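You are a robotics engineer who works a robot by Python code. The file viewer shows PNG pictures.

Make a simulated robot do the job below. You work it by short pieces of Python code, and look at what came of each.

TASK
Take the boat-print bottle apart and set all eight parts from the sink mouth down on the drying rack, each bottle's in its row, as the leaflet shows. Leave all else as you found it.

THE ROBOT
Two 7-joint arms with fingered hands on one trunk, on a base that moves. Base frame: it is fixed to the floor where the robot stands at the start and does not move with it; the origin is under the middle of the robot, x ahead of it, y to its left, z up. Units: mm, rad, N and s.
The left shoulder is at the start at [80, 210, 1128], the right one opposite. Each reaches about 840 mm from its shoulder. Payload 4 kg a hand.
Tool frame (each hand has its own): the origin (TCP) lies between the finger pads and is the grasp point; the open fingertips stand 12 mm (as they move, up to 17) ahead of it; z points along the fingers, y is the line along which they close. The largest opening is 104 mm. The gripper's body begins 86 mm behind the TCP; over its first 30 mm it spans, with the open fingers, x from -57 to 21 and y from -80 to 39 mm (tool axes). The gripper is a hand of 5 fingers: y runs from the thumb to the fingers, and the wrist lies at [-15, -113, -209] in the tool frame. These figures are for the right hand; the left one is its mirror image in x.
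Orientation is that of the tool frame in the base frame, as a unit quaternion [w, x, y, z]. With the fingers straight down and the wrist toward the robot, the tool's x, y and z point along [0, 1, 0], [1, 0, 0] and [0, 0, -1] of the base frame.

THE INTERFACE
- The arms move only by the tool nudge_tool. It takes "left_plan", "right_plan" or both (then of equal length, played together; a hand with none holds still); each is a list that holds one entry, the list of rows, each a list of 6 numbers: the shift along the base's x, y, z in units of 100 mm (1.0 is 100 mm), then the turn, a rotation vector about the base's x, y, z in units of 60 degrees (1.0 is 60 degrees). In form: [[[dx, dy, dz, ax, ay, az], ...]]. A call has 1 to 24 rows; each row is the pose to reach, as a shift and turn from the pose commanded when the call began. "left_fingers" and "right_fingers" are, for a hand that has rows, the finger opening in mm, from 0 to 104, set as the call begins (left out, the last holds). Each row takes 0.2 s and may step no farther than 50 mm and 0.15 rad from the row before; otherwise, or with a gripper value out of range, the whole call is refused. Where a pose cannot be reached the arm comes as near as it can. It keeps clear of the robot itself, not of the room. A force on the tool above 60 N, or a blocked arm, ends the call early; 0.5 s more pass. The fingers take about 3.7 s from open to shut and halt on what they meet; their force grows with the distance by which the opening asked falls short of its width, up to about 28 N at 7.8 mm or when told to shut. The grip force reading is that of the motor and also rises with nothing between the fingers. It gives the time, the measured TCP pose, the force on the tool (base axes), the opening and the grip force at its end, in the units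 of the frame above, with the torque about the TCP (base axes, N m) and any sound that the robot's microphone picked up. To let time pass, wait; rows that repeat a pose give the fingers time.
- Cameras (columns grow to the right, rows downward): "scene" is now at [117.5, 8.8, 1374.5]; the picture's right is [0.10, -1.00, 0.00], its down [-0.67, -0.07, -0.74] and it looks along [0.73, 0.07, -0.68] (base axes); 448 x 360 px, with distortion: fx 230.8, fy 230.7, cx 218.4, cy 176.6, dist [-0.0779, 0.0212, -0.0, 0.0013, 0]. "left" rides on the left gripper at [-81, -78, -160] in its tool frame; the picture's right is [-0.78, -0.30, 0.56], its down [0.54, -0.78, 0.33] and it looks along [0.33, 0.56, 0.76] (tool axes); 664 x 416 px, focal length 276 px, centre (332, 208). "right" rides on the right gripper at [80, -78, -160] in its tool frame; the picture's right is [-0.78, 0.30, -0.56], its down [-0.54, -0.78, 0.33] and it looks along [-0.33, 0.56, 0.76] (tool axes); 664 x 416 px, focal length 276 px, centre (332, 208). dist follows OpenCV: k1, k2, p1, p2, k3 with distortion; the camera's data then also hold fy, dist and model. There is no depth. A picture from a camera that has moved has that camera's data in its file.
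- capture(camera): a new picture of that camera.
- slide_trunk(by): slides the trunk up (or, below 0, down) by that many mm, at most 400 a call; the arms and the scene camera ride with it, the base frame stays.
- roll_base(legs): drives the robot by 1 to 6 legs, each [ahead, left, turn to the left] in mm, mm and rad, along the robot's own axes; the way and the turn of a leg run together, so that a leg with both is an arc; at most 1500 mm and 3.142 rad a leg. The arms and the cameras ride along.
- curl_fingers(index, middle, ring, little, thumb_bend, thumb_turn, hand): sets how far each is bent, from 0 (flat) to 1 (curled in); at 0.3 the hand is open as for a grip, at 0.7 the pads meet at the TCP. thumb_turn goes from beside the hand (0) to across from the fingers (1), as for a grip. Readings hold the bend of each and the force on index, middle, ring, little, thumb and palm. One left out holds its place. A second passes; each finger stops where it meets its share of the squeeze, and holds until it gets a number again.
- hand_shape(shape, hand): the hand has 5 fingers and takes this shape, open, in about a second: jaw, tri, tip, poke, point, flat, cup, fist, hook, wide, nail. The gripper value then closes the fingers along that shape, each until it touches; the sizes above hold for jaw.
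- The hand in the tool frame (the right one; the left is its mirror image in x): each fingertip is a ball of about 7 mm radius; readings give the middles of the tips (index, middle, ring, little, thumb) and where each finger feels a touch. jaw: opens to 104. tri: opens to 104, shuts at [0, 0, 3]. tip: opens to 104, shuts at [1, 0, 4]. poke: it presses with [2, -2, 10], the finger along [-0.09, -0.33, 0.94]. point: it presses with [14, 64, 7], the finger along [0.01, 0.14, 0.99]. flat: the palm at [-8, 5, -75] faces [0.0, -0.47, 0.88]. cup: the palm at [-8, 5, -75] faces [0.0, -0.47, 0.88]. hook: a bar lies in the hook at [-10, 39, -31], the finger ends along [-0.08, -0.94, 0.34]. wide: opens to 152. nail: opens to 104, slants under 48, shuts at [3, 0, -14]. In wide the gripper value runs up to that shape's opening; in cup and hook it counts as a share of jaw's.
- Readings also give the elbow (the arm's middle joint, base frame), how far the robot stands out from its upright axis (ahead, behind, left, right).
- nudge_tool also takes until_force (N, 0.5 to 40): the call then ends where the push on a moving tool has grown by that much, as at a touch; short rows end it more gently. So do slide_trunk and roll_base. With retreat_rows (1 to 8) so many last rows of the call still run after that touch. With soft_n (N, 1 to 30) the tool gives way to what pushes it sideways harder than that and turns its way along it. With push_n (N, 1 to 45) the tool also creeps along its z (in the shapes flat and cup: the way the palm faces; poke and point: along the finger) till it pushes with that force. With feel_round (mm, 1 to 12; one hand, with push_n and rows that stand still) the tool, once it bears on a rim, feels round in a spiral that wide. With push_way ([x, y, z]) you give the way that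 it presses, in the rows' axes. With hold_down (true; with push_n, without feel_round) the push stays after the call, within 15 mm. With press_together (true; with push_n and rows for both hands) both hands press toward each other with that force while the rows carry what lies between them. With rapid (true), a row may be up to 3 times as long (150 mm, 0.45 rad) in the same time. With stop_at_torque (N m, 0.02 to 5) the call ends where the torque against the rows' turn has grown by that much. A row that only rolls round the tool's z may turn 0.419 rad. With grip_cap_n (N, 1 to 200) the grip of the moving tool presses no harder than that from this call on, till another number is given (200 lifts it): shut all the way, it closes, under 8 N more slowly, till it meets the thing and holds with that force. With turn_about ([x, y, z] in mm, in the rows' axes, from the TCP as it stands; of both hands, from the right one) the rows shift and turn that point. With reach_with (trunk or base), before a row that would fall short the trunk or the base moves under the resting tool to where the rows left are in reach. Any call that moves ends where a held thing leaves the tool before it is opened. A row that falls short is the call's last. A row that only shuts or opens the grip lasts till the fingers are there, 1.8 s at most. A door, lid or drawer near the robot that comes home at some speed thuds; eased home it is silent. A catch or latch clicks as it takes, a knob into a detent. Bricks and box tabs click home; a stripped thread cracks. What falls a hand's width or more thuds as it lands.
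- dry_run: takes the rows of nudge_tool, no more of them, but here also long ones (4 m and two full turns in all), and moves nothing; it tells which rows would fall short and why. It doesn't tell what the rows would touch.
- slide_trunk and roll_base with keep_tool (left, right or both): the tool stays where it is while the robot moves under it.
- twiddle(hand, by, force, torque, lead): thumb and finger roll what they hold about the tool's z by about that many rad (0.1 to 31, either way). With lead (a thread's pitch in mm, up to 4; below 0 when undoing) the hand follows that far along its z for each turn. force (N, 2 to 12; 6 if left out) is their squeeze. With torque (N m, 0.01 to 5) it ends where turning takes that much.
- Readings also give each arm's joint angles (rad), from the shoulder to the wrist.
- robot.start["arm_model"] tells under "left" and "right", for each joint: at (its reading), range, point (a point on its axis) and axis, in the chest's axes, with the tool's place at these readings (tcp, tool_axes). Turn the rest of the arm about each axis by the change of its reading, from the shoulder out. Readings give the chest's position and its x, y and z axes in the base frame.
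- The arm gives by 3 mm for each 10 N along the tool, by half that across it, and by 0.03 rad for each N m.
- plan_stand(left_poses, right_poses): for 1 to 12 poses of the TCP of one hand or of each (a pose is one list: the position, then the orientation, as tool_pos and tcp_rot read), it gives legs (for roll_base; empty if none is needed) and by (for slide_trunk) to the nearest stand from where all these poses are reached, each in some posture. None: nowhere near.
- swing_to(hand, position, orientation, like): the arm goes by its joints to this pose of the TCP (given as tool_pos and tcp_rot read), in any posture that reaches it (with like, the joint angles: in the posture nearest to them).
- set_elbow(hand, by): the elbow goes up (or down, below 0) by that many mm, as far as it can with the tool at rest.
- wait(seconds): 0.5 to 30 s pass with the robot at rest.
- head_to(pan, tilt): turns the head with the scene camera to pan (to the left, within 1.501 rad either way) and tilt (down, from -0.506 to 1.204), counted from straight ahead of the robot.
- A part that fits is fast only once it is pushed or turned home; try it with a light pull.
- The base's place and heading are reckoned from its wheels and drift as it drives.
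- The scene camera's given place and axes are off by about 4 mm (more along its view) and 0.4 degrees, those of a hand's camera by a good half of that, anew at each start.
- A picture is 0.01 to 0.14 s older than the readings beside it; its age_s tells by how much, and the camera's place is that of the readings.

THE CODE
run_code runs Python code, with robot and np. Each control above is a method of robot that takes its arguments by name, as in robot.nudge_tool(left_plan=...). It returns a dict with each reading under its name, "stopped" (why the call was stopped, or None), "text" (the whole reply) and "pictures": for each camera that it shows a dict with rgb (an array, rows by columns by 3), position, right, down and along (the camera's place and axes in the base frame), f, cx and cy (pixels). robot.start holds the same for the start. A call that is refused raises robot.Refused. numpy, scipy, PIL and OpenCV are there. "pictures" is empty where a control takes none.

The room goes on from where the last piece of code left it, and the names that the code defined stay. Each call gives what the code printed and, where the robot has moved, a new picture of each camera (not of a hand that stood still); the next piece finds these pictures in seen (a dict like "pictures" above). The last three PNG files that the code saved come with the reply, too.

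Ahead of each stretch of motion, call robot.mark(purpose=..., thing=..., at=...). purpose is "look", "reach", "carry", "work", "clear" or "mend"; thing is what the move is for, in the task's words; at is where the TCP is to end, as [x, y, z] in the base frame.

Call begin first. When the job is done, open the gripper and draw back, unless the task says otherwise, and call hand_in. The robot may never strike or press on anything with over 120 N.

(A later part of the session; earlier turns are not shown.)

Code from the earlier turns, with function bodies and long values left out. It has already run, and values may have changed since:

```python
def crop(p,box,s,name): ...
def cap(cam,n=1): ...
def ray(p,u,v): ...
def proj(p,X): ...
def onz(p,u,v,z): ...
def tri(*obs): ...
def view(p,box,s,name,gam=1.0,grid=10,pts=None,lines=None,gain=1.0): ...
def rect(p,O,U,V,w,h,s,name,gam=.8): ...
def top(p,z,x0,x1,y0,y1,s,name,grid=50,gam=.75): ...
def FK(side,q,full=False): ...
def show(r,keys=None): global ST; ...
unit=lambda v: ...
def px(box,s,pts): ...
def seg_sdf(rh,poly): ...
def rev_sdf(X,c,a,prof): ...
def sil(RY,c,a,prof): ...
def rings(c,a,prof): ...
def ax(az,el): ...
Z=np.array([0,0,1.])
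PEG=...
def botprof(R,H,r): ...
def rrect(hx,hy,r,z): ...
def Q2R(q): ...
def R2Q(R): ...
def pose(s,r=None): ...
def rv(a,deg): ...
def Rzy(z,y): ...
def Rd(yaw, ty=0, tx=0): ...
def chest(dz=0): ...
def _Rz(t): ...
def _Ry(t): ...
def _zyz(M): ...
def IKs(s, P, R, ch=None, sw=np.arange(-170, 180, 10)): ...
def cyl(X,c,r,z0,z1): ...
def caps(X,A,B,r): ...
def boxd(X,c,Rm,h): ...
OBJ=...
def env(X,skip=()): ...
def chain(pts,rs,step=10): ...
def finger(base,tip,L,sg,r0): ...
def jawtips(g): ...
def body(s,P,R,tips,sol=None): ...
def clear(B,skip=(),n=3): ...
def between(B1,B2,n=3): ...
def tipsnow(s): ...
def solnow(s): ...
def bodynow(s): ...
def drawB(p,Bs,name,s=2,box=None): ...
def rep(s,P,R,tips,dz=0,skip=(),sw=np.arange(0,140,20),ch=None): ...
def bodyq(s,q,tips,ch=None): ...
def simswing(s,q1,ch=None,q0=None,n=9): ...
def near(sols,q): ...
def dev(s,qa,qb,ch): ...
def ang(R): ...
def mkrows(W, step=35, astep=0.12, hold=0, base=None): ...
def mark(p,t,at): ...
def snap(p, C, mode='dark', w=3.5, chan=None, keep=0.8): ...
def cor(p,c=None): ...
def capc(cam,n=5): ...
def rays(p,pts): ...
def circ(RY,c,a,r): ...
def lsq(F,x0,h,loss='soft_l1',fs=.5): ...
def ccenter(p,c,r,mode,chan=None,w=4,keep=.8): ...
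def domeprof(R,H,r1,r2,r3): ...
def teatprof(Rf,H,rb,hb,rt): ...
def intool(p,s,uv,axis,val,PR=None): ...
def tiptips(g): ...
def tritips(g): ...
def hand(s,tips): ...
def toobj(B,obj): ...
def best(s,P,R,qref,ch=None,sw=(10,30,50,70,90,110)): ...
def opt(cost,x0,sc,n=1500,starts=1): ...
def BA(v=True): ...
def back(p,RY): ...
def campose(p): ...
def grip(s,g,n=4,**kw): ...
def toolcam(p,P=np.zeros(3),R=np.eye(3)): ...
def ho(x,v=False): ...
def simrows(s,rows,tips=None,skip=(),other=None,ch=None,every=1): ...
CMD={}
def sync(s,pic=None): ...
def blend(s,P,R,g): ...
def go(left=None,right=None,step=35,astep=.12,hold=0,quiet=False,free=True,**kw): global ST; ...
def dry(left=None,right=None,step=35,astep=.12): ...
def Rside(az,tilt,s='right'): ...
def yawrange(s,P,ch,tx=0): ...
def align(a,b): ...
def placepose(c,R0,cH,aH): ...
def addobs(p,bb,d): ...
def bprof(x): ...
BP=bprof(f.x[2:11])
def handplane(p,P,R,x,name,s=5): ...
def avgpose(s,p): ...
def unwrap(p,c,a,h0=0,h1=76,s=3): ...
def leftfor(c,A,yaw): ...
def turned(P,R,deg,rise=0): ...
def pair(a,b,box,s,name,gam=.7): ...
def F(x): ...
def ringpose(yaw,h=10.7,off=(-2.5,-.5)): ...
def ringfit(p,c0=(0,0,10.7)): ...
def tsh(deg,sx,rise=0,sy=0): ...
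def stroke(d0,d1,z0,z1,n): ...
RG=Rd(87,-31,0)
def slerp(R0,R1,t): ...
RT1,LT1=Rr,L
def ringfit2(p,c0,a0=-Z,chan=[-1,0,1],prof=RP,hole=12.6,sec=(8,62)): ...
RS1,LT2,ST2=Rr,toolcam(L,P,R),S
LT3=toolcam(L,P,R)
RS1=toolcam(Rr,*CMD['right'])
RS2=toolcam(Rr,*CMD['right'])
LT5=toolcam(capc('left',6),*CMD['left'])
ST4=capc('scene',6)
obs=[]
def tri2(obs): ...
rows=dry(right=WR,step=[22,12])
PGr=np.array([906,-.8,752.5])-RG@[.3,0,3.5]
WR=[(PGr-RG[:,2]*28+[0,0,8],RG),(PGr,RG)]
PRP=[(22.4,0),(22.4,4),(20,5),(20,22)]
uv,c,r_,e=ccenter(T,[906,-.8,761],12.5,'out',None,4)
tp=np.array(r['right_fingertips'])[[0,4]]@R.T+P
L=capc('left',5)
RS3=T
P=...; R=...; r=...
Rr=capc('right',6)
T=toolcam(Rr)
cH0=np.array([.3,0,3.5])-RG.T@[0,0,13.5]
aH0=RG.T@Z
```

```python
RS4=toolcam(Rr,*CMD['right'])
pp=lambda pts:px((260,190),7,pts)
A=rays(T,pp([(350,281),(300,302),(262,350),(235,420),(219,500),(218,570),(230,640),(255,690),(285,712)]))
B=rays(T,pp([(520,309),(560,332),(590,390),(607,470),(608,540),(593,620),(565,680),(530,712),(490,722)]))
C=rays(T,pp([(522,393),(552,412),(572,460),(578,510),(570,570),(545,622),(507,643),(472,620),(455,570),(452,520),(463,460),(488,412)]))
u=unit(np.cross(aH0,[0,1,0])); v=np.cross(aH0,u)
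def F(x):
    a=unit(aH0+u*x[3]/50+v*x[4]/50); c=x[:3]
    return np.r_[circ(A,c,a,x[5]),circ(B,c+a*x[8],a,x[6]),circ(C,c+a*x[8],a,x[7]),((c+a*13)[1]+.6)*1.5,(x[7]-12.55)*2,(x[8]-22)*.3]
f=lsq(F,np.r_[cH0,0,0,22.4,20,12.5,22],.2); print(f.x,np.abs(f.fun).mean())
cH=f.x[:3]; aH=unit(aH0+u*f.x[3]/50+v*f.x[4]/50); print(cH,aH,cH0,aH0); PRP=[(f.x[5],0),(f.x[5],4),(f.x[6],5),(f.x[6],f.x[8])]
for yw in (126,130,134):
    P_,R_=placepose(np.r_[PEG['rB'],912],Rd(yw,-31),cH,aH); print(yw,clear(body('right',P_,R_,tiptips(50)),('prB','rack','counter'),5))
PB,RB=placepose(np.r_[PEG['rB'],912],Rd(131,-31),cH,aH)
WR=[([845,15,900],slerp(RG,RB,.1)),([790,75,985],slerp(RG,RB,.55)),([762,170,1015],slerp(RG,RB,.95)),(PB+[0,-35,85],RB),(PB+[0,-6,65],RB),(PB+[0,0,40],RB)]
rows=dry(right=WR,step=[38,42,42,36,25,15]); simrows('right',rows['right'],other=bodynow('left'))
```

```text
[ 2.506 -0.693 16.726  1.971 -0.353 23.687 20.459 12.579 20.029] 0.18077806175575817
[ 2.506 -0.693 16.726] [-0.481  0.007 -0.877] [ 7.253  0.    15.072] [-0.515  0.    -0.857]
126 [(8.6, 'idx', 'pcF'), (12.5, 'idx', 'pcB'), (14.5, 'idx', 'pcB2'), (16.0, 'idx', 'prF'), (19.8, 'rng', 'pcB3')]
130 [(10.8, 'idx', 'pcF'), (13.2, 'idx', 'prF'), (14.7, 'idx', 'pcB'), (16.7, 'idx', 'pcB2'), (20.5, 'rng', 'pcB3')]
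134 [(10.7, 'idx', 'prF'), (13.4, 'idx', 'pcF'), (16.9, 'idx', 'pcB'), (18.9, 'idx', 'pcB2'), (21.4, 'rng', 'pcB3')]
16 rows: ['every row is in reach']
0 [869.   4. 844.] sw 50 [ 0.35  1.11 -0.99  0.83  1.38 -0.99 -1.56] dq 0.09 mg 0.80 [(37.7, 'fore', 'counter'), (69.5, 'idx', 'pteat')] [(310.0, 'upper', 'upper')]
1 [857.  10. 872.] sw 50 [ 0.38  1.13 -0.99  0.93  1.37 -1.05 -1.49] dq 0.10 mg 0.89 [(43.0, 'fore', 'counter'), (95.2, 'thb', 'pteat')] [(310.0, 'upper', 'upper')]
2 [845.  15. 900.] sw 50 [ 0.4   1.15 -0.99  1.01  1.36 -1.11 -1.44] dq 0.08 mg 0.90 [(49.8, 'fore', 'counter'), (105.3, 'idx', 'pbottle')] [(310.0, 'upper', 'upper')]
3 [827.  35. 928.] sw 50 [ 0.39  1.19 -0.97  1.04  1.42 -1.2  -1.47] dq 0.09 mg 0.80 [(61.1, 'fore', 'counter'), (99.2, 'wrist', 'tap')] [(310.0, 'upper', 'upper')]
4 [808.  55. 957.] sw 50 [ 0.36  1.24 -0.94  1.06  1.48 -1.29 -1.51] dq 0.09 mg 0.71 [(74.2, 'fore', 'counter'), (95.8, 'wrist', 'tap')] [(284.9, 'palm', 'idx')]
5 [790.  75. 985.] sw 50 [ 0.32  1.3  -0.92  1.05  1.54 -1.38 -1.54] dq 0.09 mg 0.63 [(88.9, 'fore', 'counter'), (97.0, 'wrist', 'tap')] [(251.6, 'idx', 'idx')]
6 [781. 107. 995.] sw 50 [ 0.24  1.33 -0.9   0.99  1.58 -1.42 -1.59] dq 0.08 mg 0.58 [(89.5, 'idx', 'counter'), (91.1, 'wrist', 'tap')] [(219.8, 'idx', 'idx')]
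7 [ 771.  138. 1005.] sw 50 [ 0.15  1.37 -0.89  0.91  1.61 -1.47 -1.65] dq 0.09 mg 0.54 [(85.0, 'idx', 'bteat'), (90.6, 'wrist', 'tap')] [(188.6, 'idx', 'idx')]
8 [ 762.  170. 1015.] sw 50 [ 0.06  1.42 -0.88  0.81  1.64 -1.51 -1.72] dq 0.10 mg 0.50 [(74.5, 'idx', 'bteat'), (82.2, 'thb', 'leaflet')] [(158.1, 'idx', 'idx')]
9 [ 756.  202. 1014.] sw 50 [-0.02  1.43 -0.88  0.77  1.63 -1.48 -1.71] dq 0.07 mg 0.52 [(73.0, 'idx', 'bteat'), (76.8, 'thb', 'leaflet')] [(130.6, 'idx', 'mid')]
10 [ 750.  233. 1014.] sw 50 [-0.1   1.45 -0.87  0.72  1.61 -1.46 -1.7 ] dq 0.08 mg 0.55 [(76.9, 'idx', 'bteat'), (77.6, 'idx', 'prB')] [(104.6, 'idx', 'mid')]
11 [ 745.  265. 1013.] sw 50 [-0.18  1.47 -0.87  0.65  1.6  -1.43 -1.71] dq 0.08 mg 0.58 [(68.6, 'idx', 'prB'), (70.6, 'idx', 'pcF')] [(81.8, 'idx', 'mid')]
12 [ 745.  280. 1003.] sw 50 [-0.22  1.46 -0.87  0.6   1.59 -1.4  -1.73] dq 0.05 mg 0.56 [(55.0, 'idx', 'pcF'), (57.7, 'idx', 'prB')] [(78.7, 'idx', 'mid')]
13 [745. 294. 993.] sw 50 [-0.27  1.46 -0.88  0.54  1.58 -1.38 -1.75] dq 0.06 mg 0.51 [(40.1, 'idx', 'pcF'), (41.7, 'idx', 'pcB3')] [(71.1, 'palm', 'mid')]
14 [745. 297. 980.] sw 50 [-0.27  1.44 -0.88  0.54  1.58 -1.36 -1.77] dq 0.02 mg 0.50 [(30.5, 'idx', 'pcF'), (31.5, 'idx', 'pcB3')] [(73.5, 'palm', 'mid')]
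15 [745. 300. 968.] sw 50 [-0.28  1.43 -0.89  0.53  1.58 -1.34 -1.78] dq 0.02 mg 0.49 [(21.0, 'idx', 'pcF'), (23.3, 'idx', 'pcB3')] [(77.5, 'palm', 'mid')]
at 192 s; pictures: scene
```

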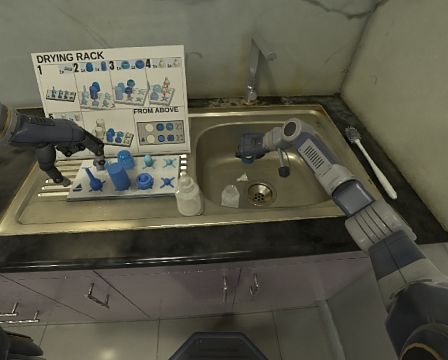

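```python
r=go(right=WR,step=[38,42,42,36,25,15]); print(r['right_fingertips'],r['chest position'])
Rr=capc('right',6); P,R=CMD['right']; T=toolcam(Rr,P,R); print(campose(Rr)[0],P)
L=capc('left',6); S=capc('scene',6)
LN_=rings(np.r_[PEG['rB'],912],Z,[(11.3,0),(11.3,20),(4,26)])+rings(P+R@cH,R@aH,[PRP[0],PRP[3],(12.5,20)])
view(T,(220,180,380,320),7,'b.png',gam=.8,grid=10,lines=LN_)
u_,v_=proj(L,np.r_[PEG['rB'],945])[0].astype(int); view(toolcam(L,*CMD['left']),(u_-40,v_-35,u_+40,v_+35),12,'a.png',gam=.8,grid=10,lines=LN_)
u_,v_=proj(S,np.r_[PEG['rB'],945])[0].astype(int); view(S,(u_-40,v_-35,u_+40,v_+35),12,'c.png',gam=.8,grid=10,lines=LN_)
```

```text
stopped: None t 195.4
right pos [744.5, 300.6, 967.5] rot [0.229, -0.339, 0.908, 0.09] F [-0.3, -0.4, 0.2] T [0.0, -0.02, 0.01] gap 37.7 grip 9.2 ff [8.1, 0.0, 0.0, 0.0, 8.1, 0.1] q [-0.269, 1.433, -0.932, 0.541, 1.623, -1.33, -1.772] elb [539.5, -47.6, 1092.4]
{'right_touch': [[-1.5, 20.7, 6.0], None, None, None, [0.3, -21.7, 2.1]], "right joints allow a turn about the tool's z of": [2.967, -0.349]}
[[-0.3, 25.4, 4.3], [-8.8, -3.1, -59.1], [-24.5, -4.3, -64.8], [-38.0, -6.4, -70.6], [-0.4, -26.6, 3.9]] [172.0, 101.3, 1144.9]
[743.308 300.321 966.692] [744.644 300.253 967.762]
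at 195 s; pictures: scene, right, b.png, a.png, c.png
```

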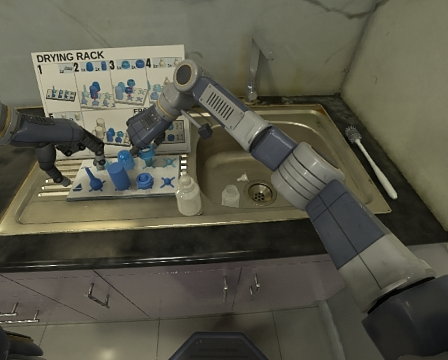

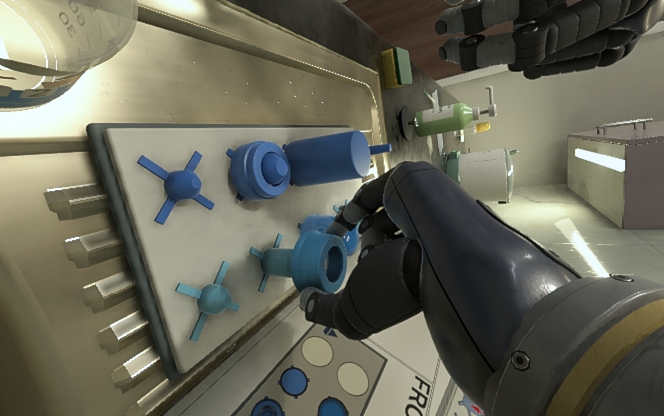

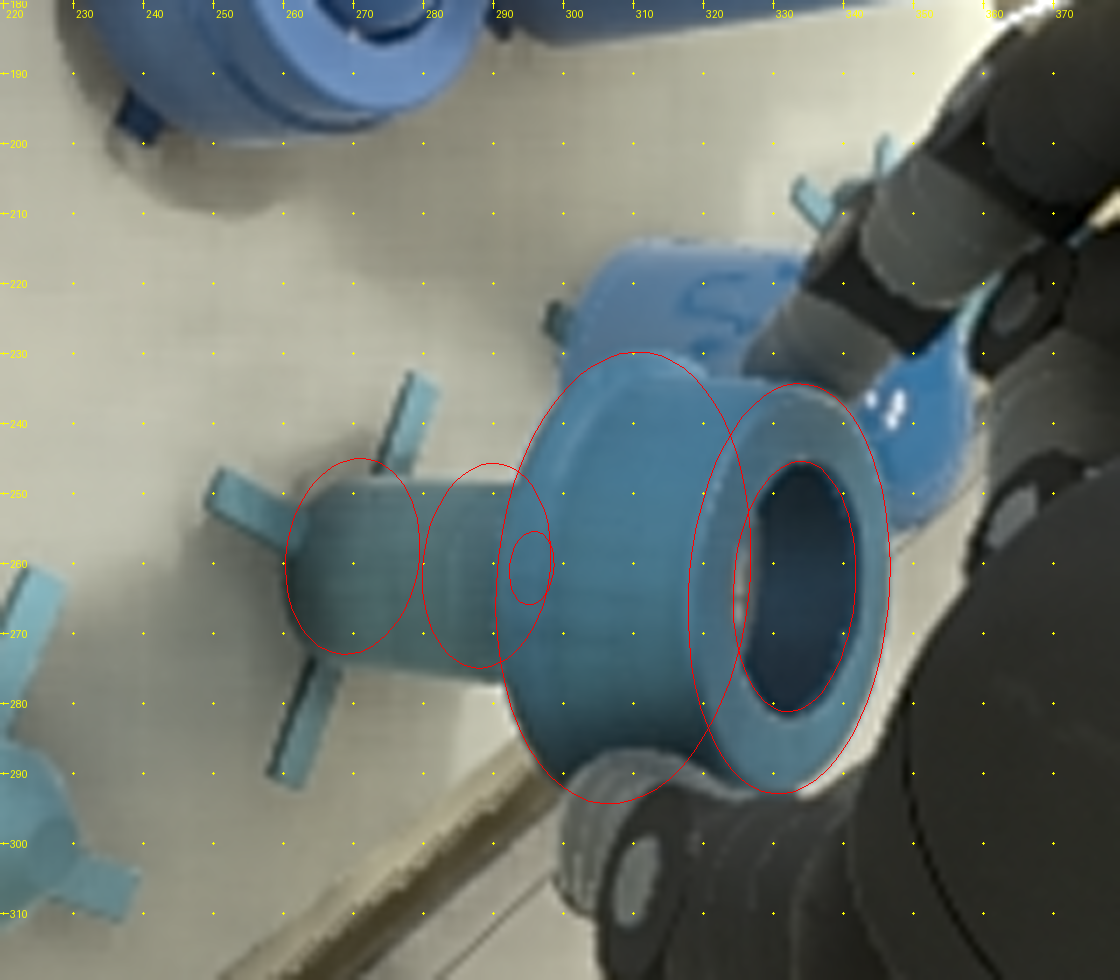

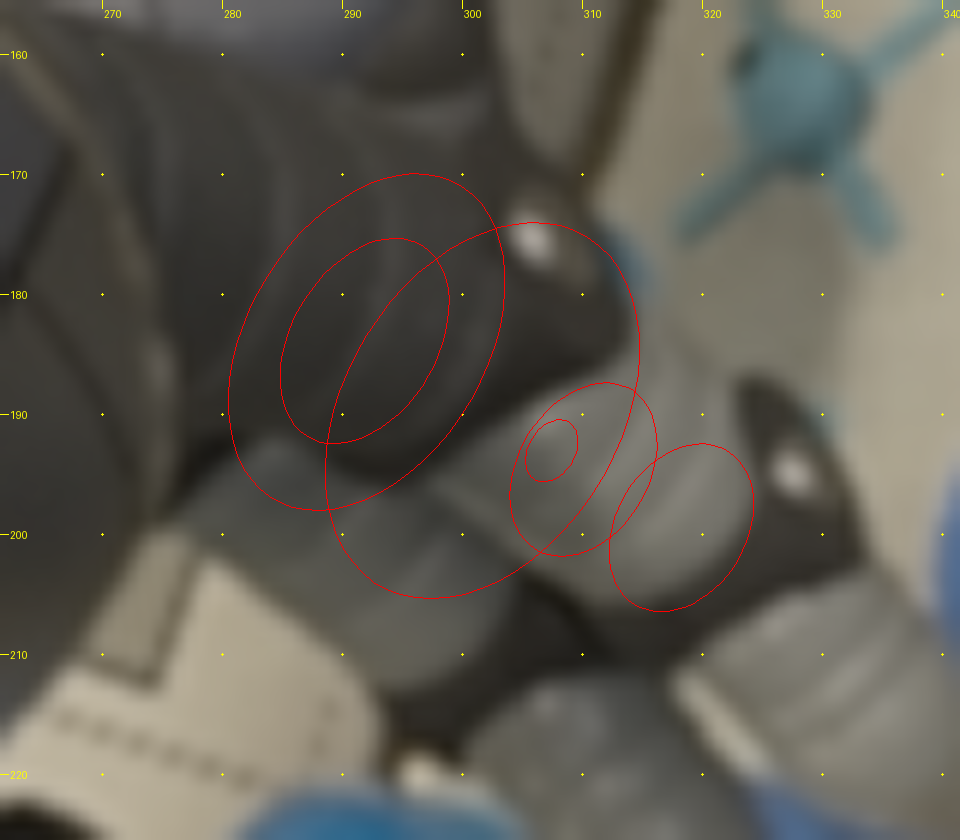

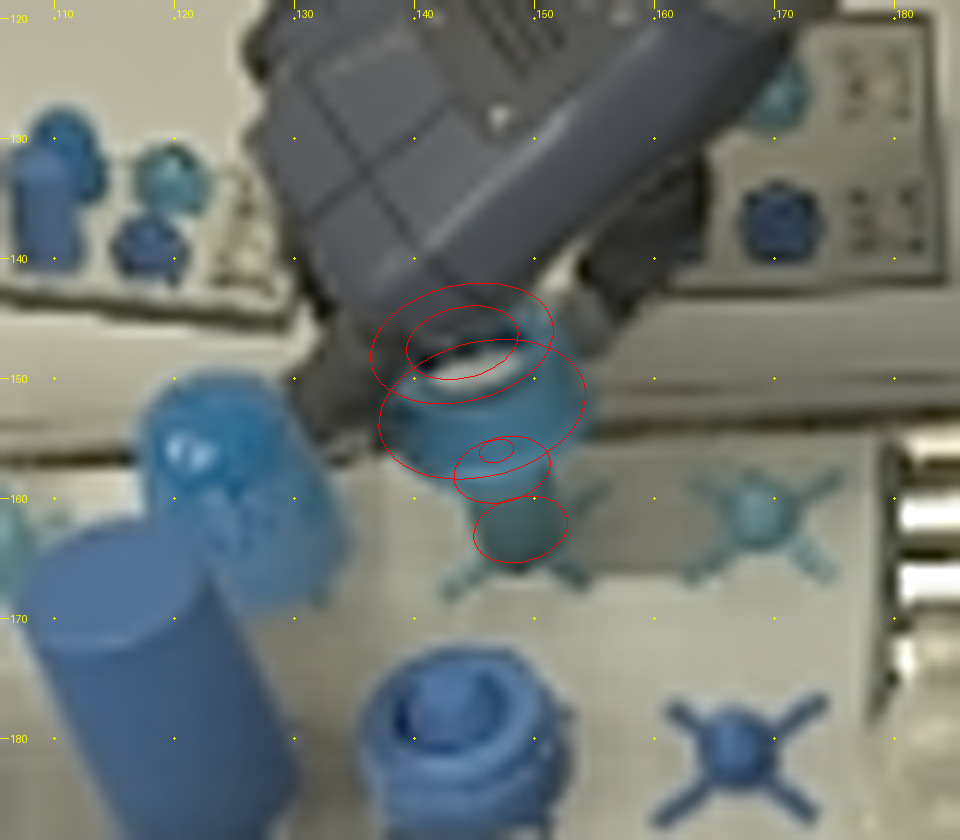

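```python
RK1=T
print(T['down'])
P,R=CMD['right']; d=np.array([1.8,.5,0])
r=go(right=[(P+d+[0,0,-15],R),(P+d+[0,0,-45],R)],step=[5,4.3],free=False,until_force=2.5)
Rr=capc('right',6); P,R=CMD['right']; T=toolcam(Rr,P,R); print(campose(Rr)[0],P,P+R@cH)
view(T,(240,180,400,320),7,'b.png',gam=.8,grid=10,lines=rings(P+R@cH,R@aH,[PRP[0],PRP[3],(12.5,20)]))
```

```text
[ 0.984 -0.175 -0.041]
right resync, off by [-0.3  0.2  3.4]
stopped: stopped in row 11 (right hand): the force on the tool changed by as much as was asked; the commanded pose now lies on the row's line, as far along as the tool got t 198.3
right pos [746.1, 301.0, 926.2] rot [0.229, -0.339, 0.908, 0.09] F [-0.2, 0.3, -0.4] T [0.06, 0.03, -0.04] gap 35.6 grip 9.2 ff [8.3, 0.0, 0.0, 0.0, 8.1, 0.0] q [-0.278, 1.372, -0.955, 0.511, 1.634, -1.274, -1.838] elb [536.6, -45.2, 1077.0]
{'right_touch': [[0.4, 21.2, 4.0], None, None, None, [1.1, -22.2, 2.9]], "right joints allow a turn about the tool's z of": [2.793, -0.349], 'stopped in row 11 (right hand)': "the force on the tool changed by as much as was asked; the commanded pose now lies on the row's line, as far along as the tool got"}
[745.583 302.455 926.515] [746.1 301.  926.2] [750.824 304.368 910.299]
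at 198 s; pictures: scene, right, b.png
```

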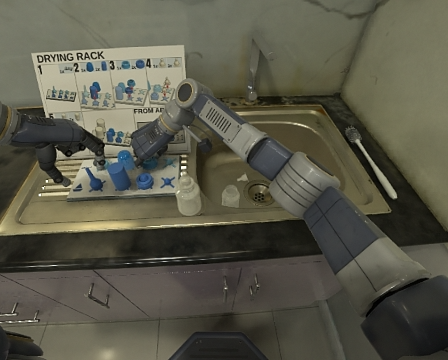

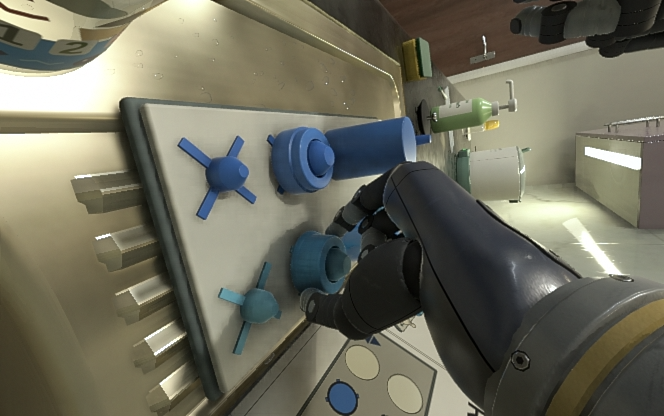

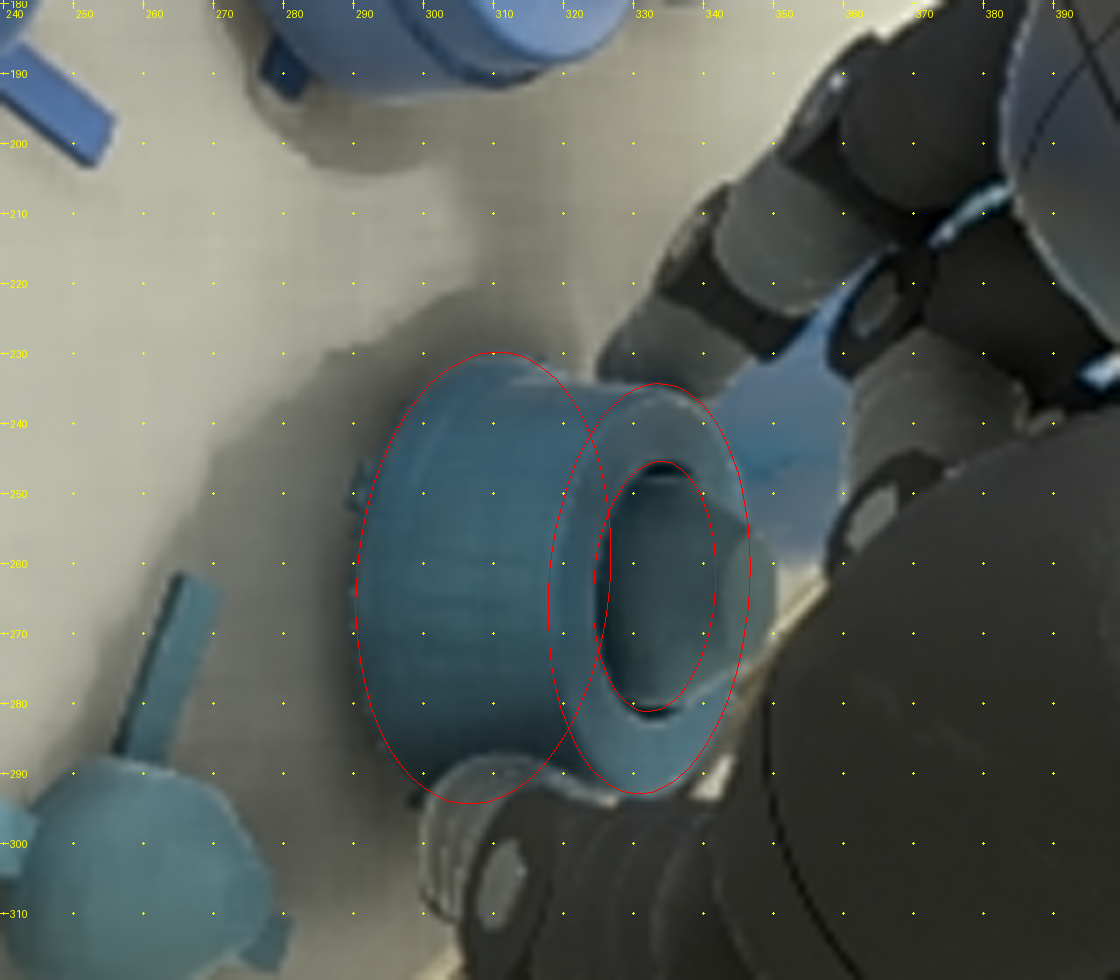

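```python
RK2=T
view(RS3,(230,135,330,235),10,'a.png',gam=.8,grid=10)
view(RS4,(190,165,270,245),12,'b.png',gam=.8,grid=10)
view(LT3,(355,55,400,105),18,'c.png',gam=.8,grid=10)
```

```text
at 198 s; pictures: a.png, b.png, c.png
```

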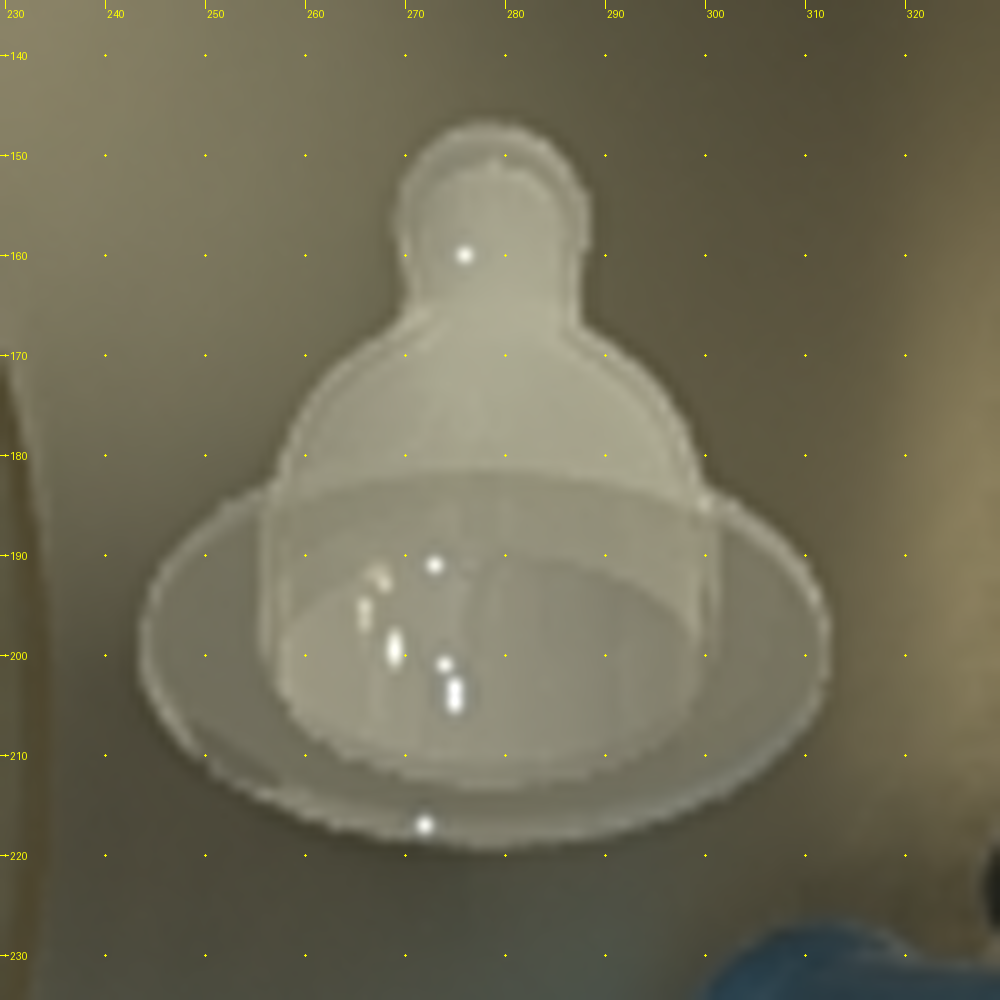

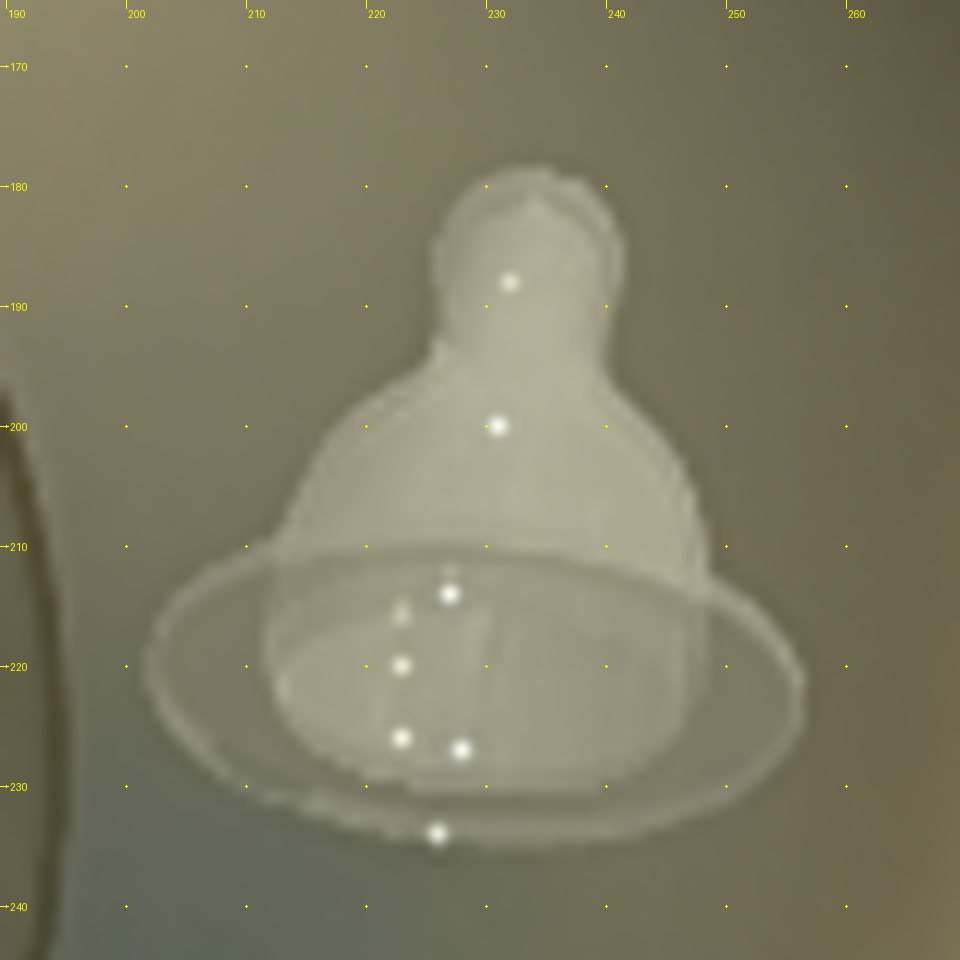

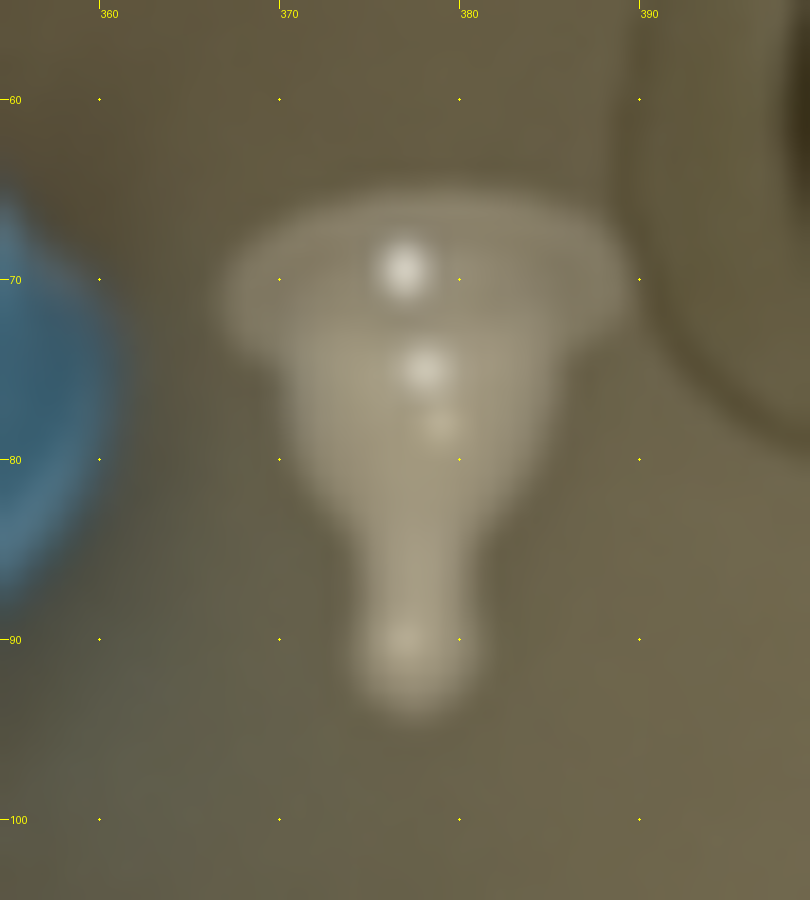

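```python
def tprof(Rf,H,rb,hb,rt): return [(Rf,0),(Rf,1.8),(rb,1.9),(rb*.98,hb*.3),(rb*.9,hb*.52),(rb*.72,hb*.74),(rt*.98,hb),(rt*.86,hb+3),(rt*.9,H-rt*1.6),(rt,H-rt),(rt*.87,H-rt*.5),(rt*.5,H-rt*.13),(.1,H)]
O3=rays(RS3,px((230,135),10,[(490,120),(430,140),(396,200),(400,270),(400,315),(340,362),(295,425),(275,475),(200,520),(148,590),(140,660),(180,745),(280,815),(400,845),(500,852),(650,828),(770,760),(830,660),(815,570),(750,505),(690,430),(645,365),(585,320),(590,215),(555,145)]))
O4=rays(RS4,px((190,165),12,[(530,167),(462,195),(433,260),(430,350),(360,400),(305,475),(280,530),(200,575),(146,665),(185,750),(300,818),(520,850),(700,812),(790,745),(805,680),(760,602),(700,505),(670,440),(608,365),(626,260),(595,190)]))
O5=rays(LT3,px((355,55),18,[(415,718),(352,660),(362,560),(310,480),(282,380),(218,300),(300,215),(450,186),(590,215),(634,280),(562,370),(535,470),(472,560),(484,655)]))
O2=rays(RS2,px((120,170),6,[(487,165),(444,205),(440,250),(390,285),(365,325),(303,380),(360,438),(480,457),(570,435),(595,398),(553,325),(535,275),(517,245),(529,203)]))
def Ft(x):
    a=ax(x[3]/50,x[4]/50); pr=tprof(*x[5:10])
    return np.r_[sil(O3,x[:3]+x[10:13],a,pr),sil(O4,x[:3]+x[13:16],a,pr),sil(O2,x[:3]+x[16:19],a,pr),.5*sil(O5,x[:3]+x[19:22],a,pr),x[10:19]*.3,x[19:22]*.15]
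f=lsq(Ft,np.r_[838,-1,756,np.radians(101)*50,np.radians(-19)*50,19,38.5,12.5,22,5.8,np.zeros(12)],.15)
print(f.x,np.degrees(f.x[3:5]/50),np.abs(f.fun).mean())
teat=(f.x[:3],ax(f.x[3]/50,f.x[4]/50),tprof(*f.x[5:10])); TP=f.x[5:10]
print('low flange',teat[0][2]-TP[0]*np.cos(f.x[4]/50),'low tip',(teat[0]+teat[1]*(TP[1]-TP[4]))[2]-TP[4])
bt=(np.array([613,178,991.]),Z,tprof(19,39,12.8,22,6))
view(RT1,(225,170,345,280),9,'a.png',gam=1.2,grid=10,lines=rings(*bt)[::3])
view(LT5,(380,45,470,155),9,'b.png',gam=1.0,grid=10,lines=rings(*bt)[::3]+rings([613,178,894],Z,BP[:7])[1::4])
view(ST4,(168,160,212,220),16,'c.png',gam=1.0,grid=10,lines=rings(*bt)[::3]+rings([613,178,894],Z,BP[:7])[1::4])
```

```text
[838.573  -0.63  757.384  86.629 -17.777  18.062  38.91   13.309  23.399   5.741  -0.363  -0.261   0.669   0.953   0.291   0.447   0.146  -0.161  -0.846
  -3.693   0.531  -1.28 ] [ 99.269 -20.37 ] 0.14501757643475993
low flange 740.4521585849772 low tip 740.0972669490429
at 198 s; pictures: a.png, b.png, c.png
```

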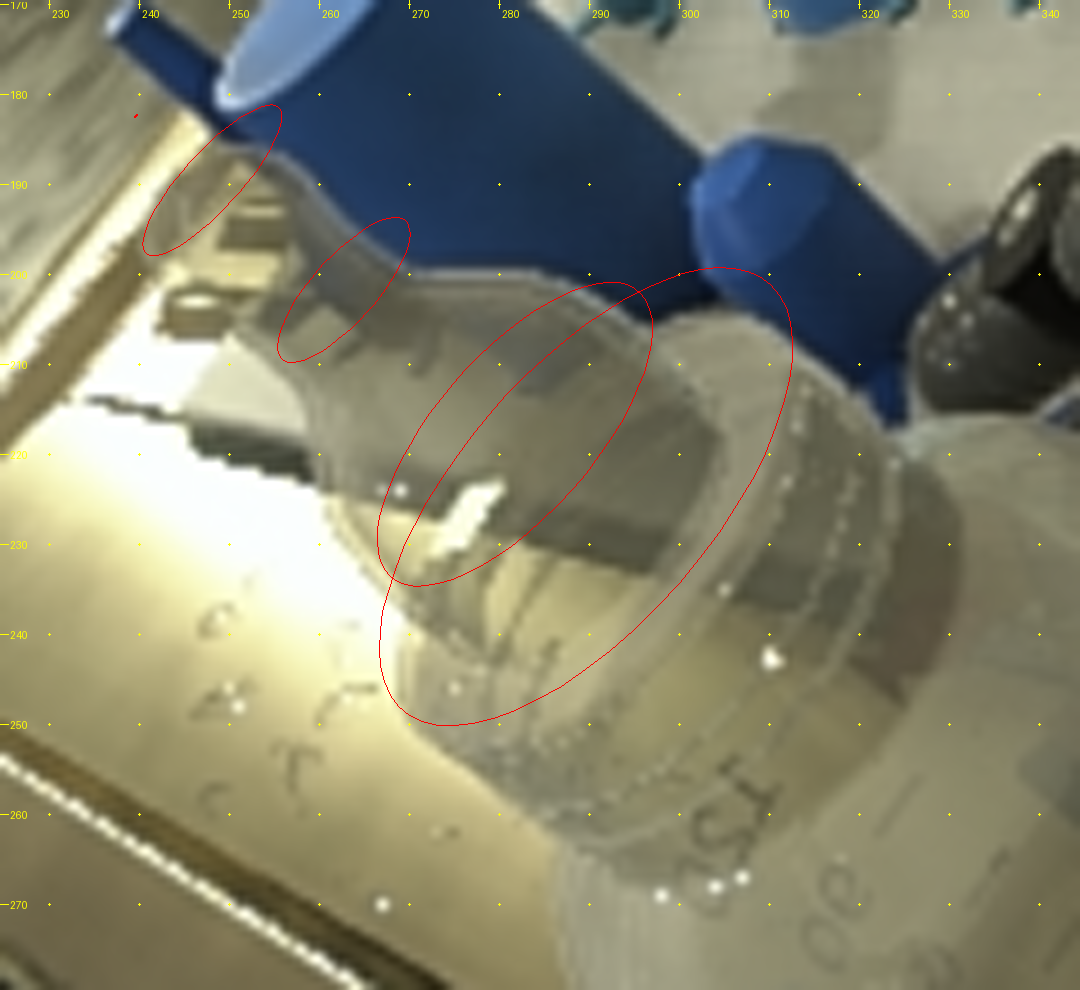

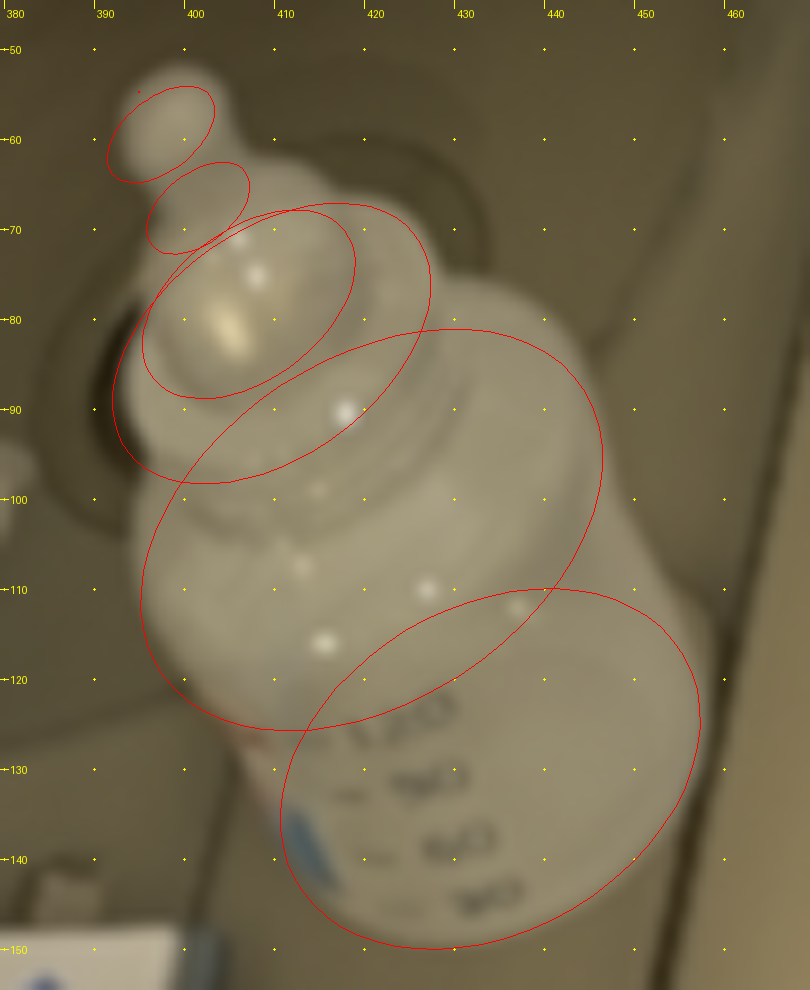

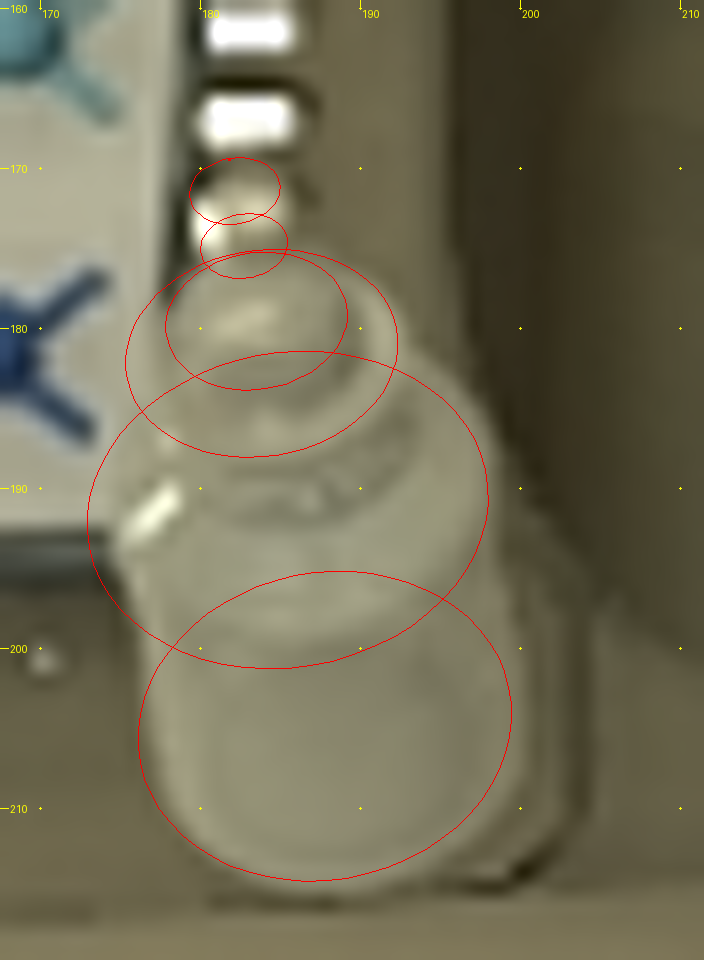

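```python
O1=rays(RT1,px((225,170),9,[(240,143),(300,165),(360,235),(420,266),(520,268),(590,290),(720,308),(785,335),(400,700),(393,640),(345,550),(315,470),(295,380),(235,330)]))
O6=rays(LT5,px((380,45),9,[(180,62),(135,85),(120,130),(150,210),(140,275),(124,370),(228,105),(290,158),(360,192),(420,225)]))
def Fb(x):
    pr=tprof(*x[3:8]); return np.r_[sil(O1,x[:3],Z,pr),sil(O6,x[:3],Z,pr),(x[3:8]-[18.5,39,13,23,5.8])*.2]
f=lsq(Fb,[612,176.5,989,18.5,39,13,23,5.8],.15); print(f.x,np.abs(f.fun).mean()); bt=(f.x[:3],Z,tprof(*f.x[3:8])); BT=f.x[3:8]
OBJ.pop('pring'); OBJ['prB']=(list(PEG['rB']),23,909,936); OBJ['bbottle']=([612.5,177],30,893,975); OBJ['bteat']=([612.5,177],19,975,1030); OBJ['pteat']=([837,10],19,740,775)
GT=teat[0]+teat[1]*10
for dz in (0,60,110):
    print('dz',dz)
    R_=Rd(9.3,0); rep('right',GT-R_@[0,0,3.5],R_,tiptips(42),dz,('pteat',),sw=[30,50,70])
    print(yawrange('left',[612,177,1021],chest(dz))); print(yawrange('left',np.r_[PEG['tF'],944],chest(dz))); print(yawrange('left',np.r_[PEG['tB'],944],chest(dz)))
for k in ('tF','tB'):
    print(k,[(yw,clear(body('left',np.r_[PEG[k],943],Rd(yw),tiptips(24)),('rack','counter'),1)[0]) for yw in range(-105,16,15)])
```

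```text
[611.651 176.495 989.393  18.108  40.255  13.45   21.946   5.563] 0.4444945685421373
dz 0
 hand [(6.9, 'thb', 'floor'), (50.5, 'idx', 'counter'), (50.9, 'cam', 'pbottle')]
  sw 30 [ 0.14  0.83 -0.69  0.95  0.32 -1.01  0.29] mg 0.91 d 516 [ 457. -151.  930.] [(-28.6, 'fore', 'counter')]
  sw 30 [ 0.14  0.83 -0.69  0.95 -2.82  1.01 -2.85] mg 0.04 d 516 [ 457. -151.  930.] [(-28.6, 'fore', 'counter')]
  sw 50 [ 0.27  0.95 -1.08  0.95  0.53 -0.94  0.46] mg 0.91 d 516 [ 476. -189.  963.] [(0.3, 'fore', 'counter')]
  sw 50 [ 0.27  0.95 -1.08  0.95 -2.61  0.94 -2.68] mg 0.25 d 516 [ 476. -189.  963.] [(0.3, 'fore', 'counter')]
  sw 70 [ 0.33  1.1  -1.43  0.95  0.74 -0.85  0.62] mg 0.91 d 516 [ 496. -213. 1006.] [(29.5, 'fore', 'counter')]
  sw 70 [ 0.33  1.1  -1.43  0.95 -2.4   0.85 -2.52] mg 0.46 d 516 [ 496. -213. 1006.] [(29.5, 'fore', 'counter')]
-165:110-120 -150:90-120 -135:70-110 -120:60-110 -105:50-110 -90:40-110 -75:40-110 -60:40-110 -45:40-110 -30:50-110 -15:60-110 0:80-110 15:90-110 30:100-110 45:110-110
-150:100-120 -135:80-120 -120:60-120 -105:50-120 -90:30-120 -75:30-120 -60:20-120 -45:20-120 -30:20-120 -15:20-120 0:30-120 15:50-120 30:80-120 45:90-120 60:100-120 75:110-120 90:120-120
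-120:70-120 -105:40-120 -90:20-120 -75:20-120 -60:20-120 -45:20-120 -30:20-120 -15:20-120 0:20-120 15:20-120 30:50-120 45:70-120 60:90-120 75:100-120 90:120-120
dz 60
 hand [(6.9, 'thb', 'floor'), (50.5, 'idx', 'counter'), (50.9, 'cam', 'pbottle')]
  sw 30 [ 0.1   0.79 -0.68  0.78  0.3  -0.83  0.28] mg 0.75 d 540 [ 451. -141.  983.] [(17.6, 'fore', 'counter')]
  sw 30 [ 0.1   0.79 -0.68  0.78 -2.84  0.83 -2.86] mg 0.02 d 540 [ 451. -141.  983.] [(17.6, 'fore', 'counter')]
  sw 50 [ 0.21  0.89 -1.08  0.78  0.51 -0.78  0.45] mg 0.75 d 540 [ 470. -173. 1009.] [(29.5, 'fore', 'counter')]
  sw 50 [ 0.21  0.89 -1.08  0.78 -2.63  0.78 -2.7 ] mg 0.23 d 540 [ 470. -173. 1009.] [(29.5, 'fore', 'counter')]
  sw 70 [ 0.26  1.02 -1.43  0.78  0.72 -0.7   0.61] mg 0.75 d 540 [ 491. -193. 1045.] [(45.7, 'fore', 'counter')]
  sw 70 [ 0.26  1.02 -1.43  0.78 -2.43  0.7  -2.54] mg 0.44 d 540 [ 491. -193. 1045.] [(45.7, 'fore', 'counter')]
-180:120-120 -165:100-120 -150:80-120 -135:70-120 -120:50-120 -105:40-120 -90:30-120 -75:30-120 -60:30-120 -45:30-110 -30:30-110 -15:50-110 0:70-110 15:80-110 30:100-110 45:110-120 60:110-120 75:120-120
-165:110-120 -150:90-120 -135:70-120 -120:50-120 -105:40-120 -90:20-120 -75:20-120 -60:20-120 -45:20-120 -30:20-120 -15:20-120 0:20-120 15:20-120 30:60-120 45:80-120 60:90-120 75:100-120 90:110-120 105:120-120
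-120:50-120 -105:20-120 -90:20-120 -75:20-120 -60:20-120 -45:20-120 -30:20-120 -15:20-120 0:20-120 15:20-120 30:20-120 45:20-120 60:80-120 75:90-120 90:100-120 105:110-120
dz 110
 hand [(6.9, 'thb', 'floor'), (50.5, 'idx', 'counter'), (50.9, 'cam', 'pbottle')]
  sw 30 [ 0.03  0.79 -0.65  0.58  0.31 -0.66  0.26] mg 0.54 d 564 [ 452. -127. 1033.] [(38.5, 'fore', 'counter')]
  sw 30 [ 0.03  0.79 -0.65  0.58 -2.84  0.66 -2.89] mg 0.03 d 564 [ 452. -127. 1033.] [(38.5, 'fore', 'counter')]
  sw 50 [ 0.12  0.87 -1.04  0.58  0.52 -0.62  0.41] mg 0.54 d 564 [ 469. -152. 1053.] [(47.0, 'fore', 'counter')]
  sw 50 [ 0.12  0.87 -1.04  0.58 -2.62  0.62 -2.73] mg 0.24 d 564 [ 469. -152. 1053.] [(47.0, 'fore', 'counter')]
  sw 70 [ 0.16  0.96 -1.4   0.58  0.73 -0.56  0.55] mg 0.54 d 564 [ 488. -167. 1080.] [(57.6, 'fore', 'counter')]
  sw 70 [ 0.16  0.96 -1.4   0.58 -2.41  0.56 -2.59] mg 0.41 d 564 [ 488. -167. 1080.] [(57.6, 'fore', 'counter')]
-180:100-120 -165:90-120 -150:70-120 -135:60-120 -120:50-120 -105:40-120 -90:30-120 -75:20-120 -60:20-120 -45:20-120 -30:20-120 -15:20-120 0:50-120 15:70-120 30:90-120 45:100-120 60:110-120 75:110-120 90:120-120
-180:110-120 -165:100-120 -150:80-120 -135:60-120 -120:40-120 -105:30-120 -90:20-120 -75:20-120 -60:20-120 -45:20-120 -30:20-120 -15:20-120 0:20-120 15:20-120 30:20-120 45:70-120 60:80-120 75:100-120 90:100-120 105:110-120
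-120:20-120 -105:20-120 -90:20-120 -75:20-120 -60:20-120 -45:20-120 -30:20-120 -15:20-120 0:20-120 15:20-120 30:20-120 45:20-120 60:20-120 75:80-120 90:90-120 105:100-120
tF [(-105, (10.3, 'thb', 'prF')), (-90, (9.0, 'thb', 'prF')), (-75, (9.7, 'thb', 'prF')), (-60, (12.1, 'thb', 'prF')), (-45, (15.9, 'thb', 'prF')), (-30, (20.7, 'thb', 'prF')), (-15, (25.8, 'thb', 'prF')), (0, (25.4, 'thb', 'bbottle')), (15, (16.9, 'thb', 'bbottle'))]
tB [(-105, (8.7, 'thb', 'prB')), (-90, (7.5, 'thb', 'prB')), (-75, (8.1, 'thb', 'prB')), (-60, (10.7, 'thb', 'prB')), (-45, (14.6, 'thb', 'prB')), (-30, (19.4, 'thb', 'prB')), (-15, (24.5, 'thb', 'prB')), (0, (29.6, 'thb', 'prB')), (15, (28.3, 'idx', 'prB'))]
at 198 s; pictures: none, as the robot has not moved
```

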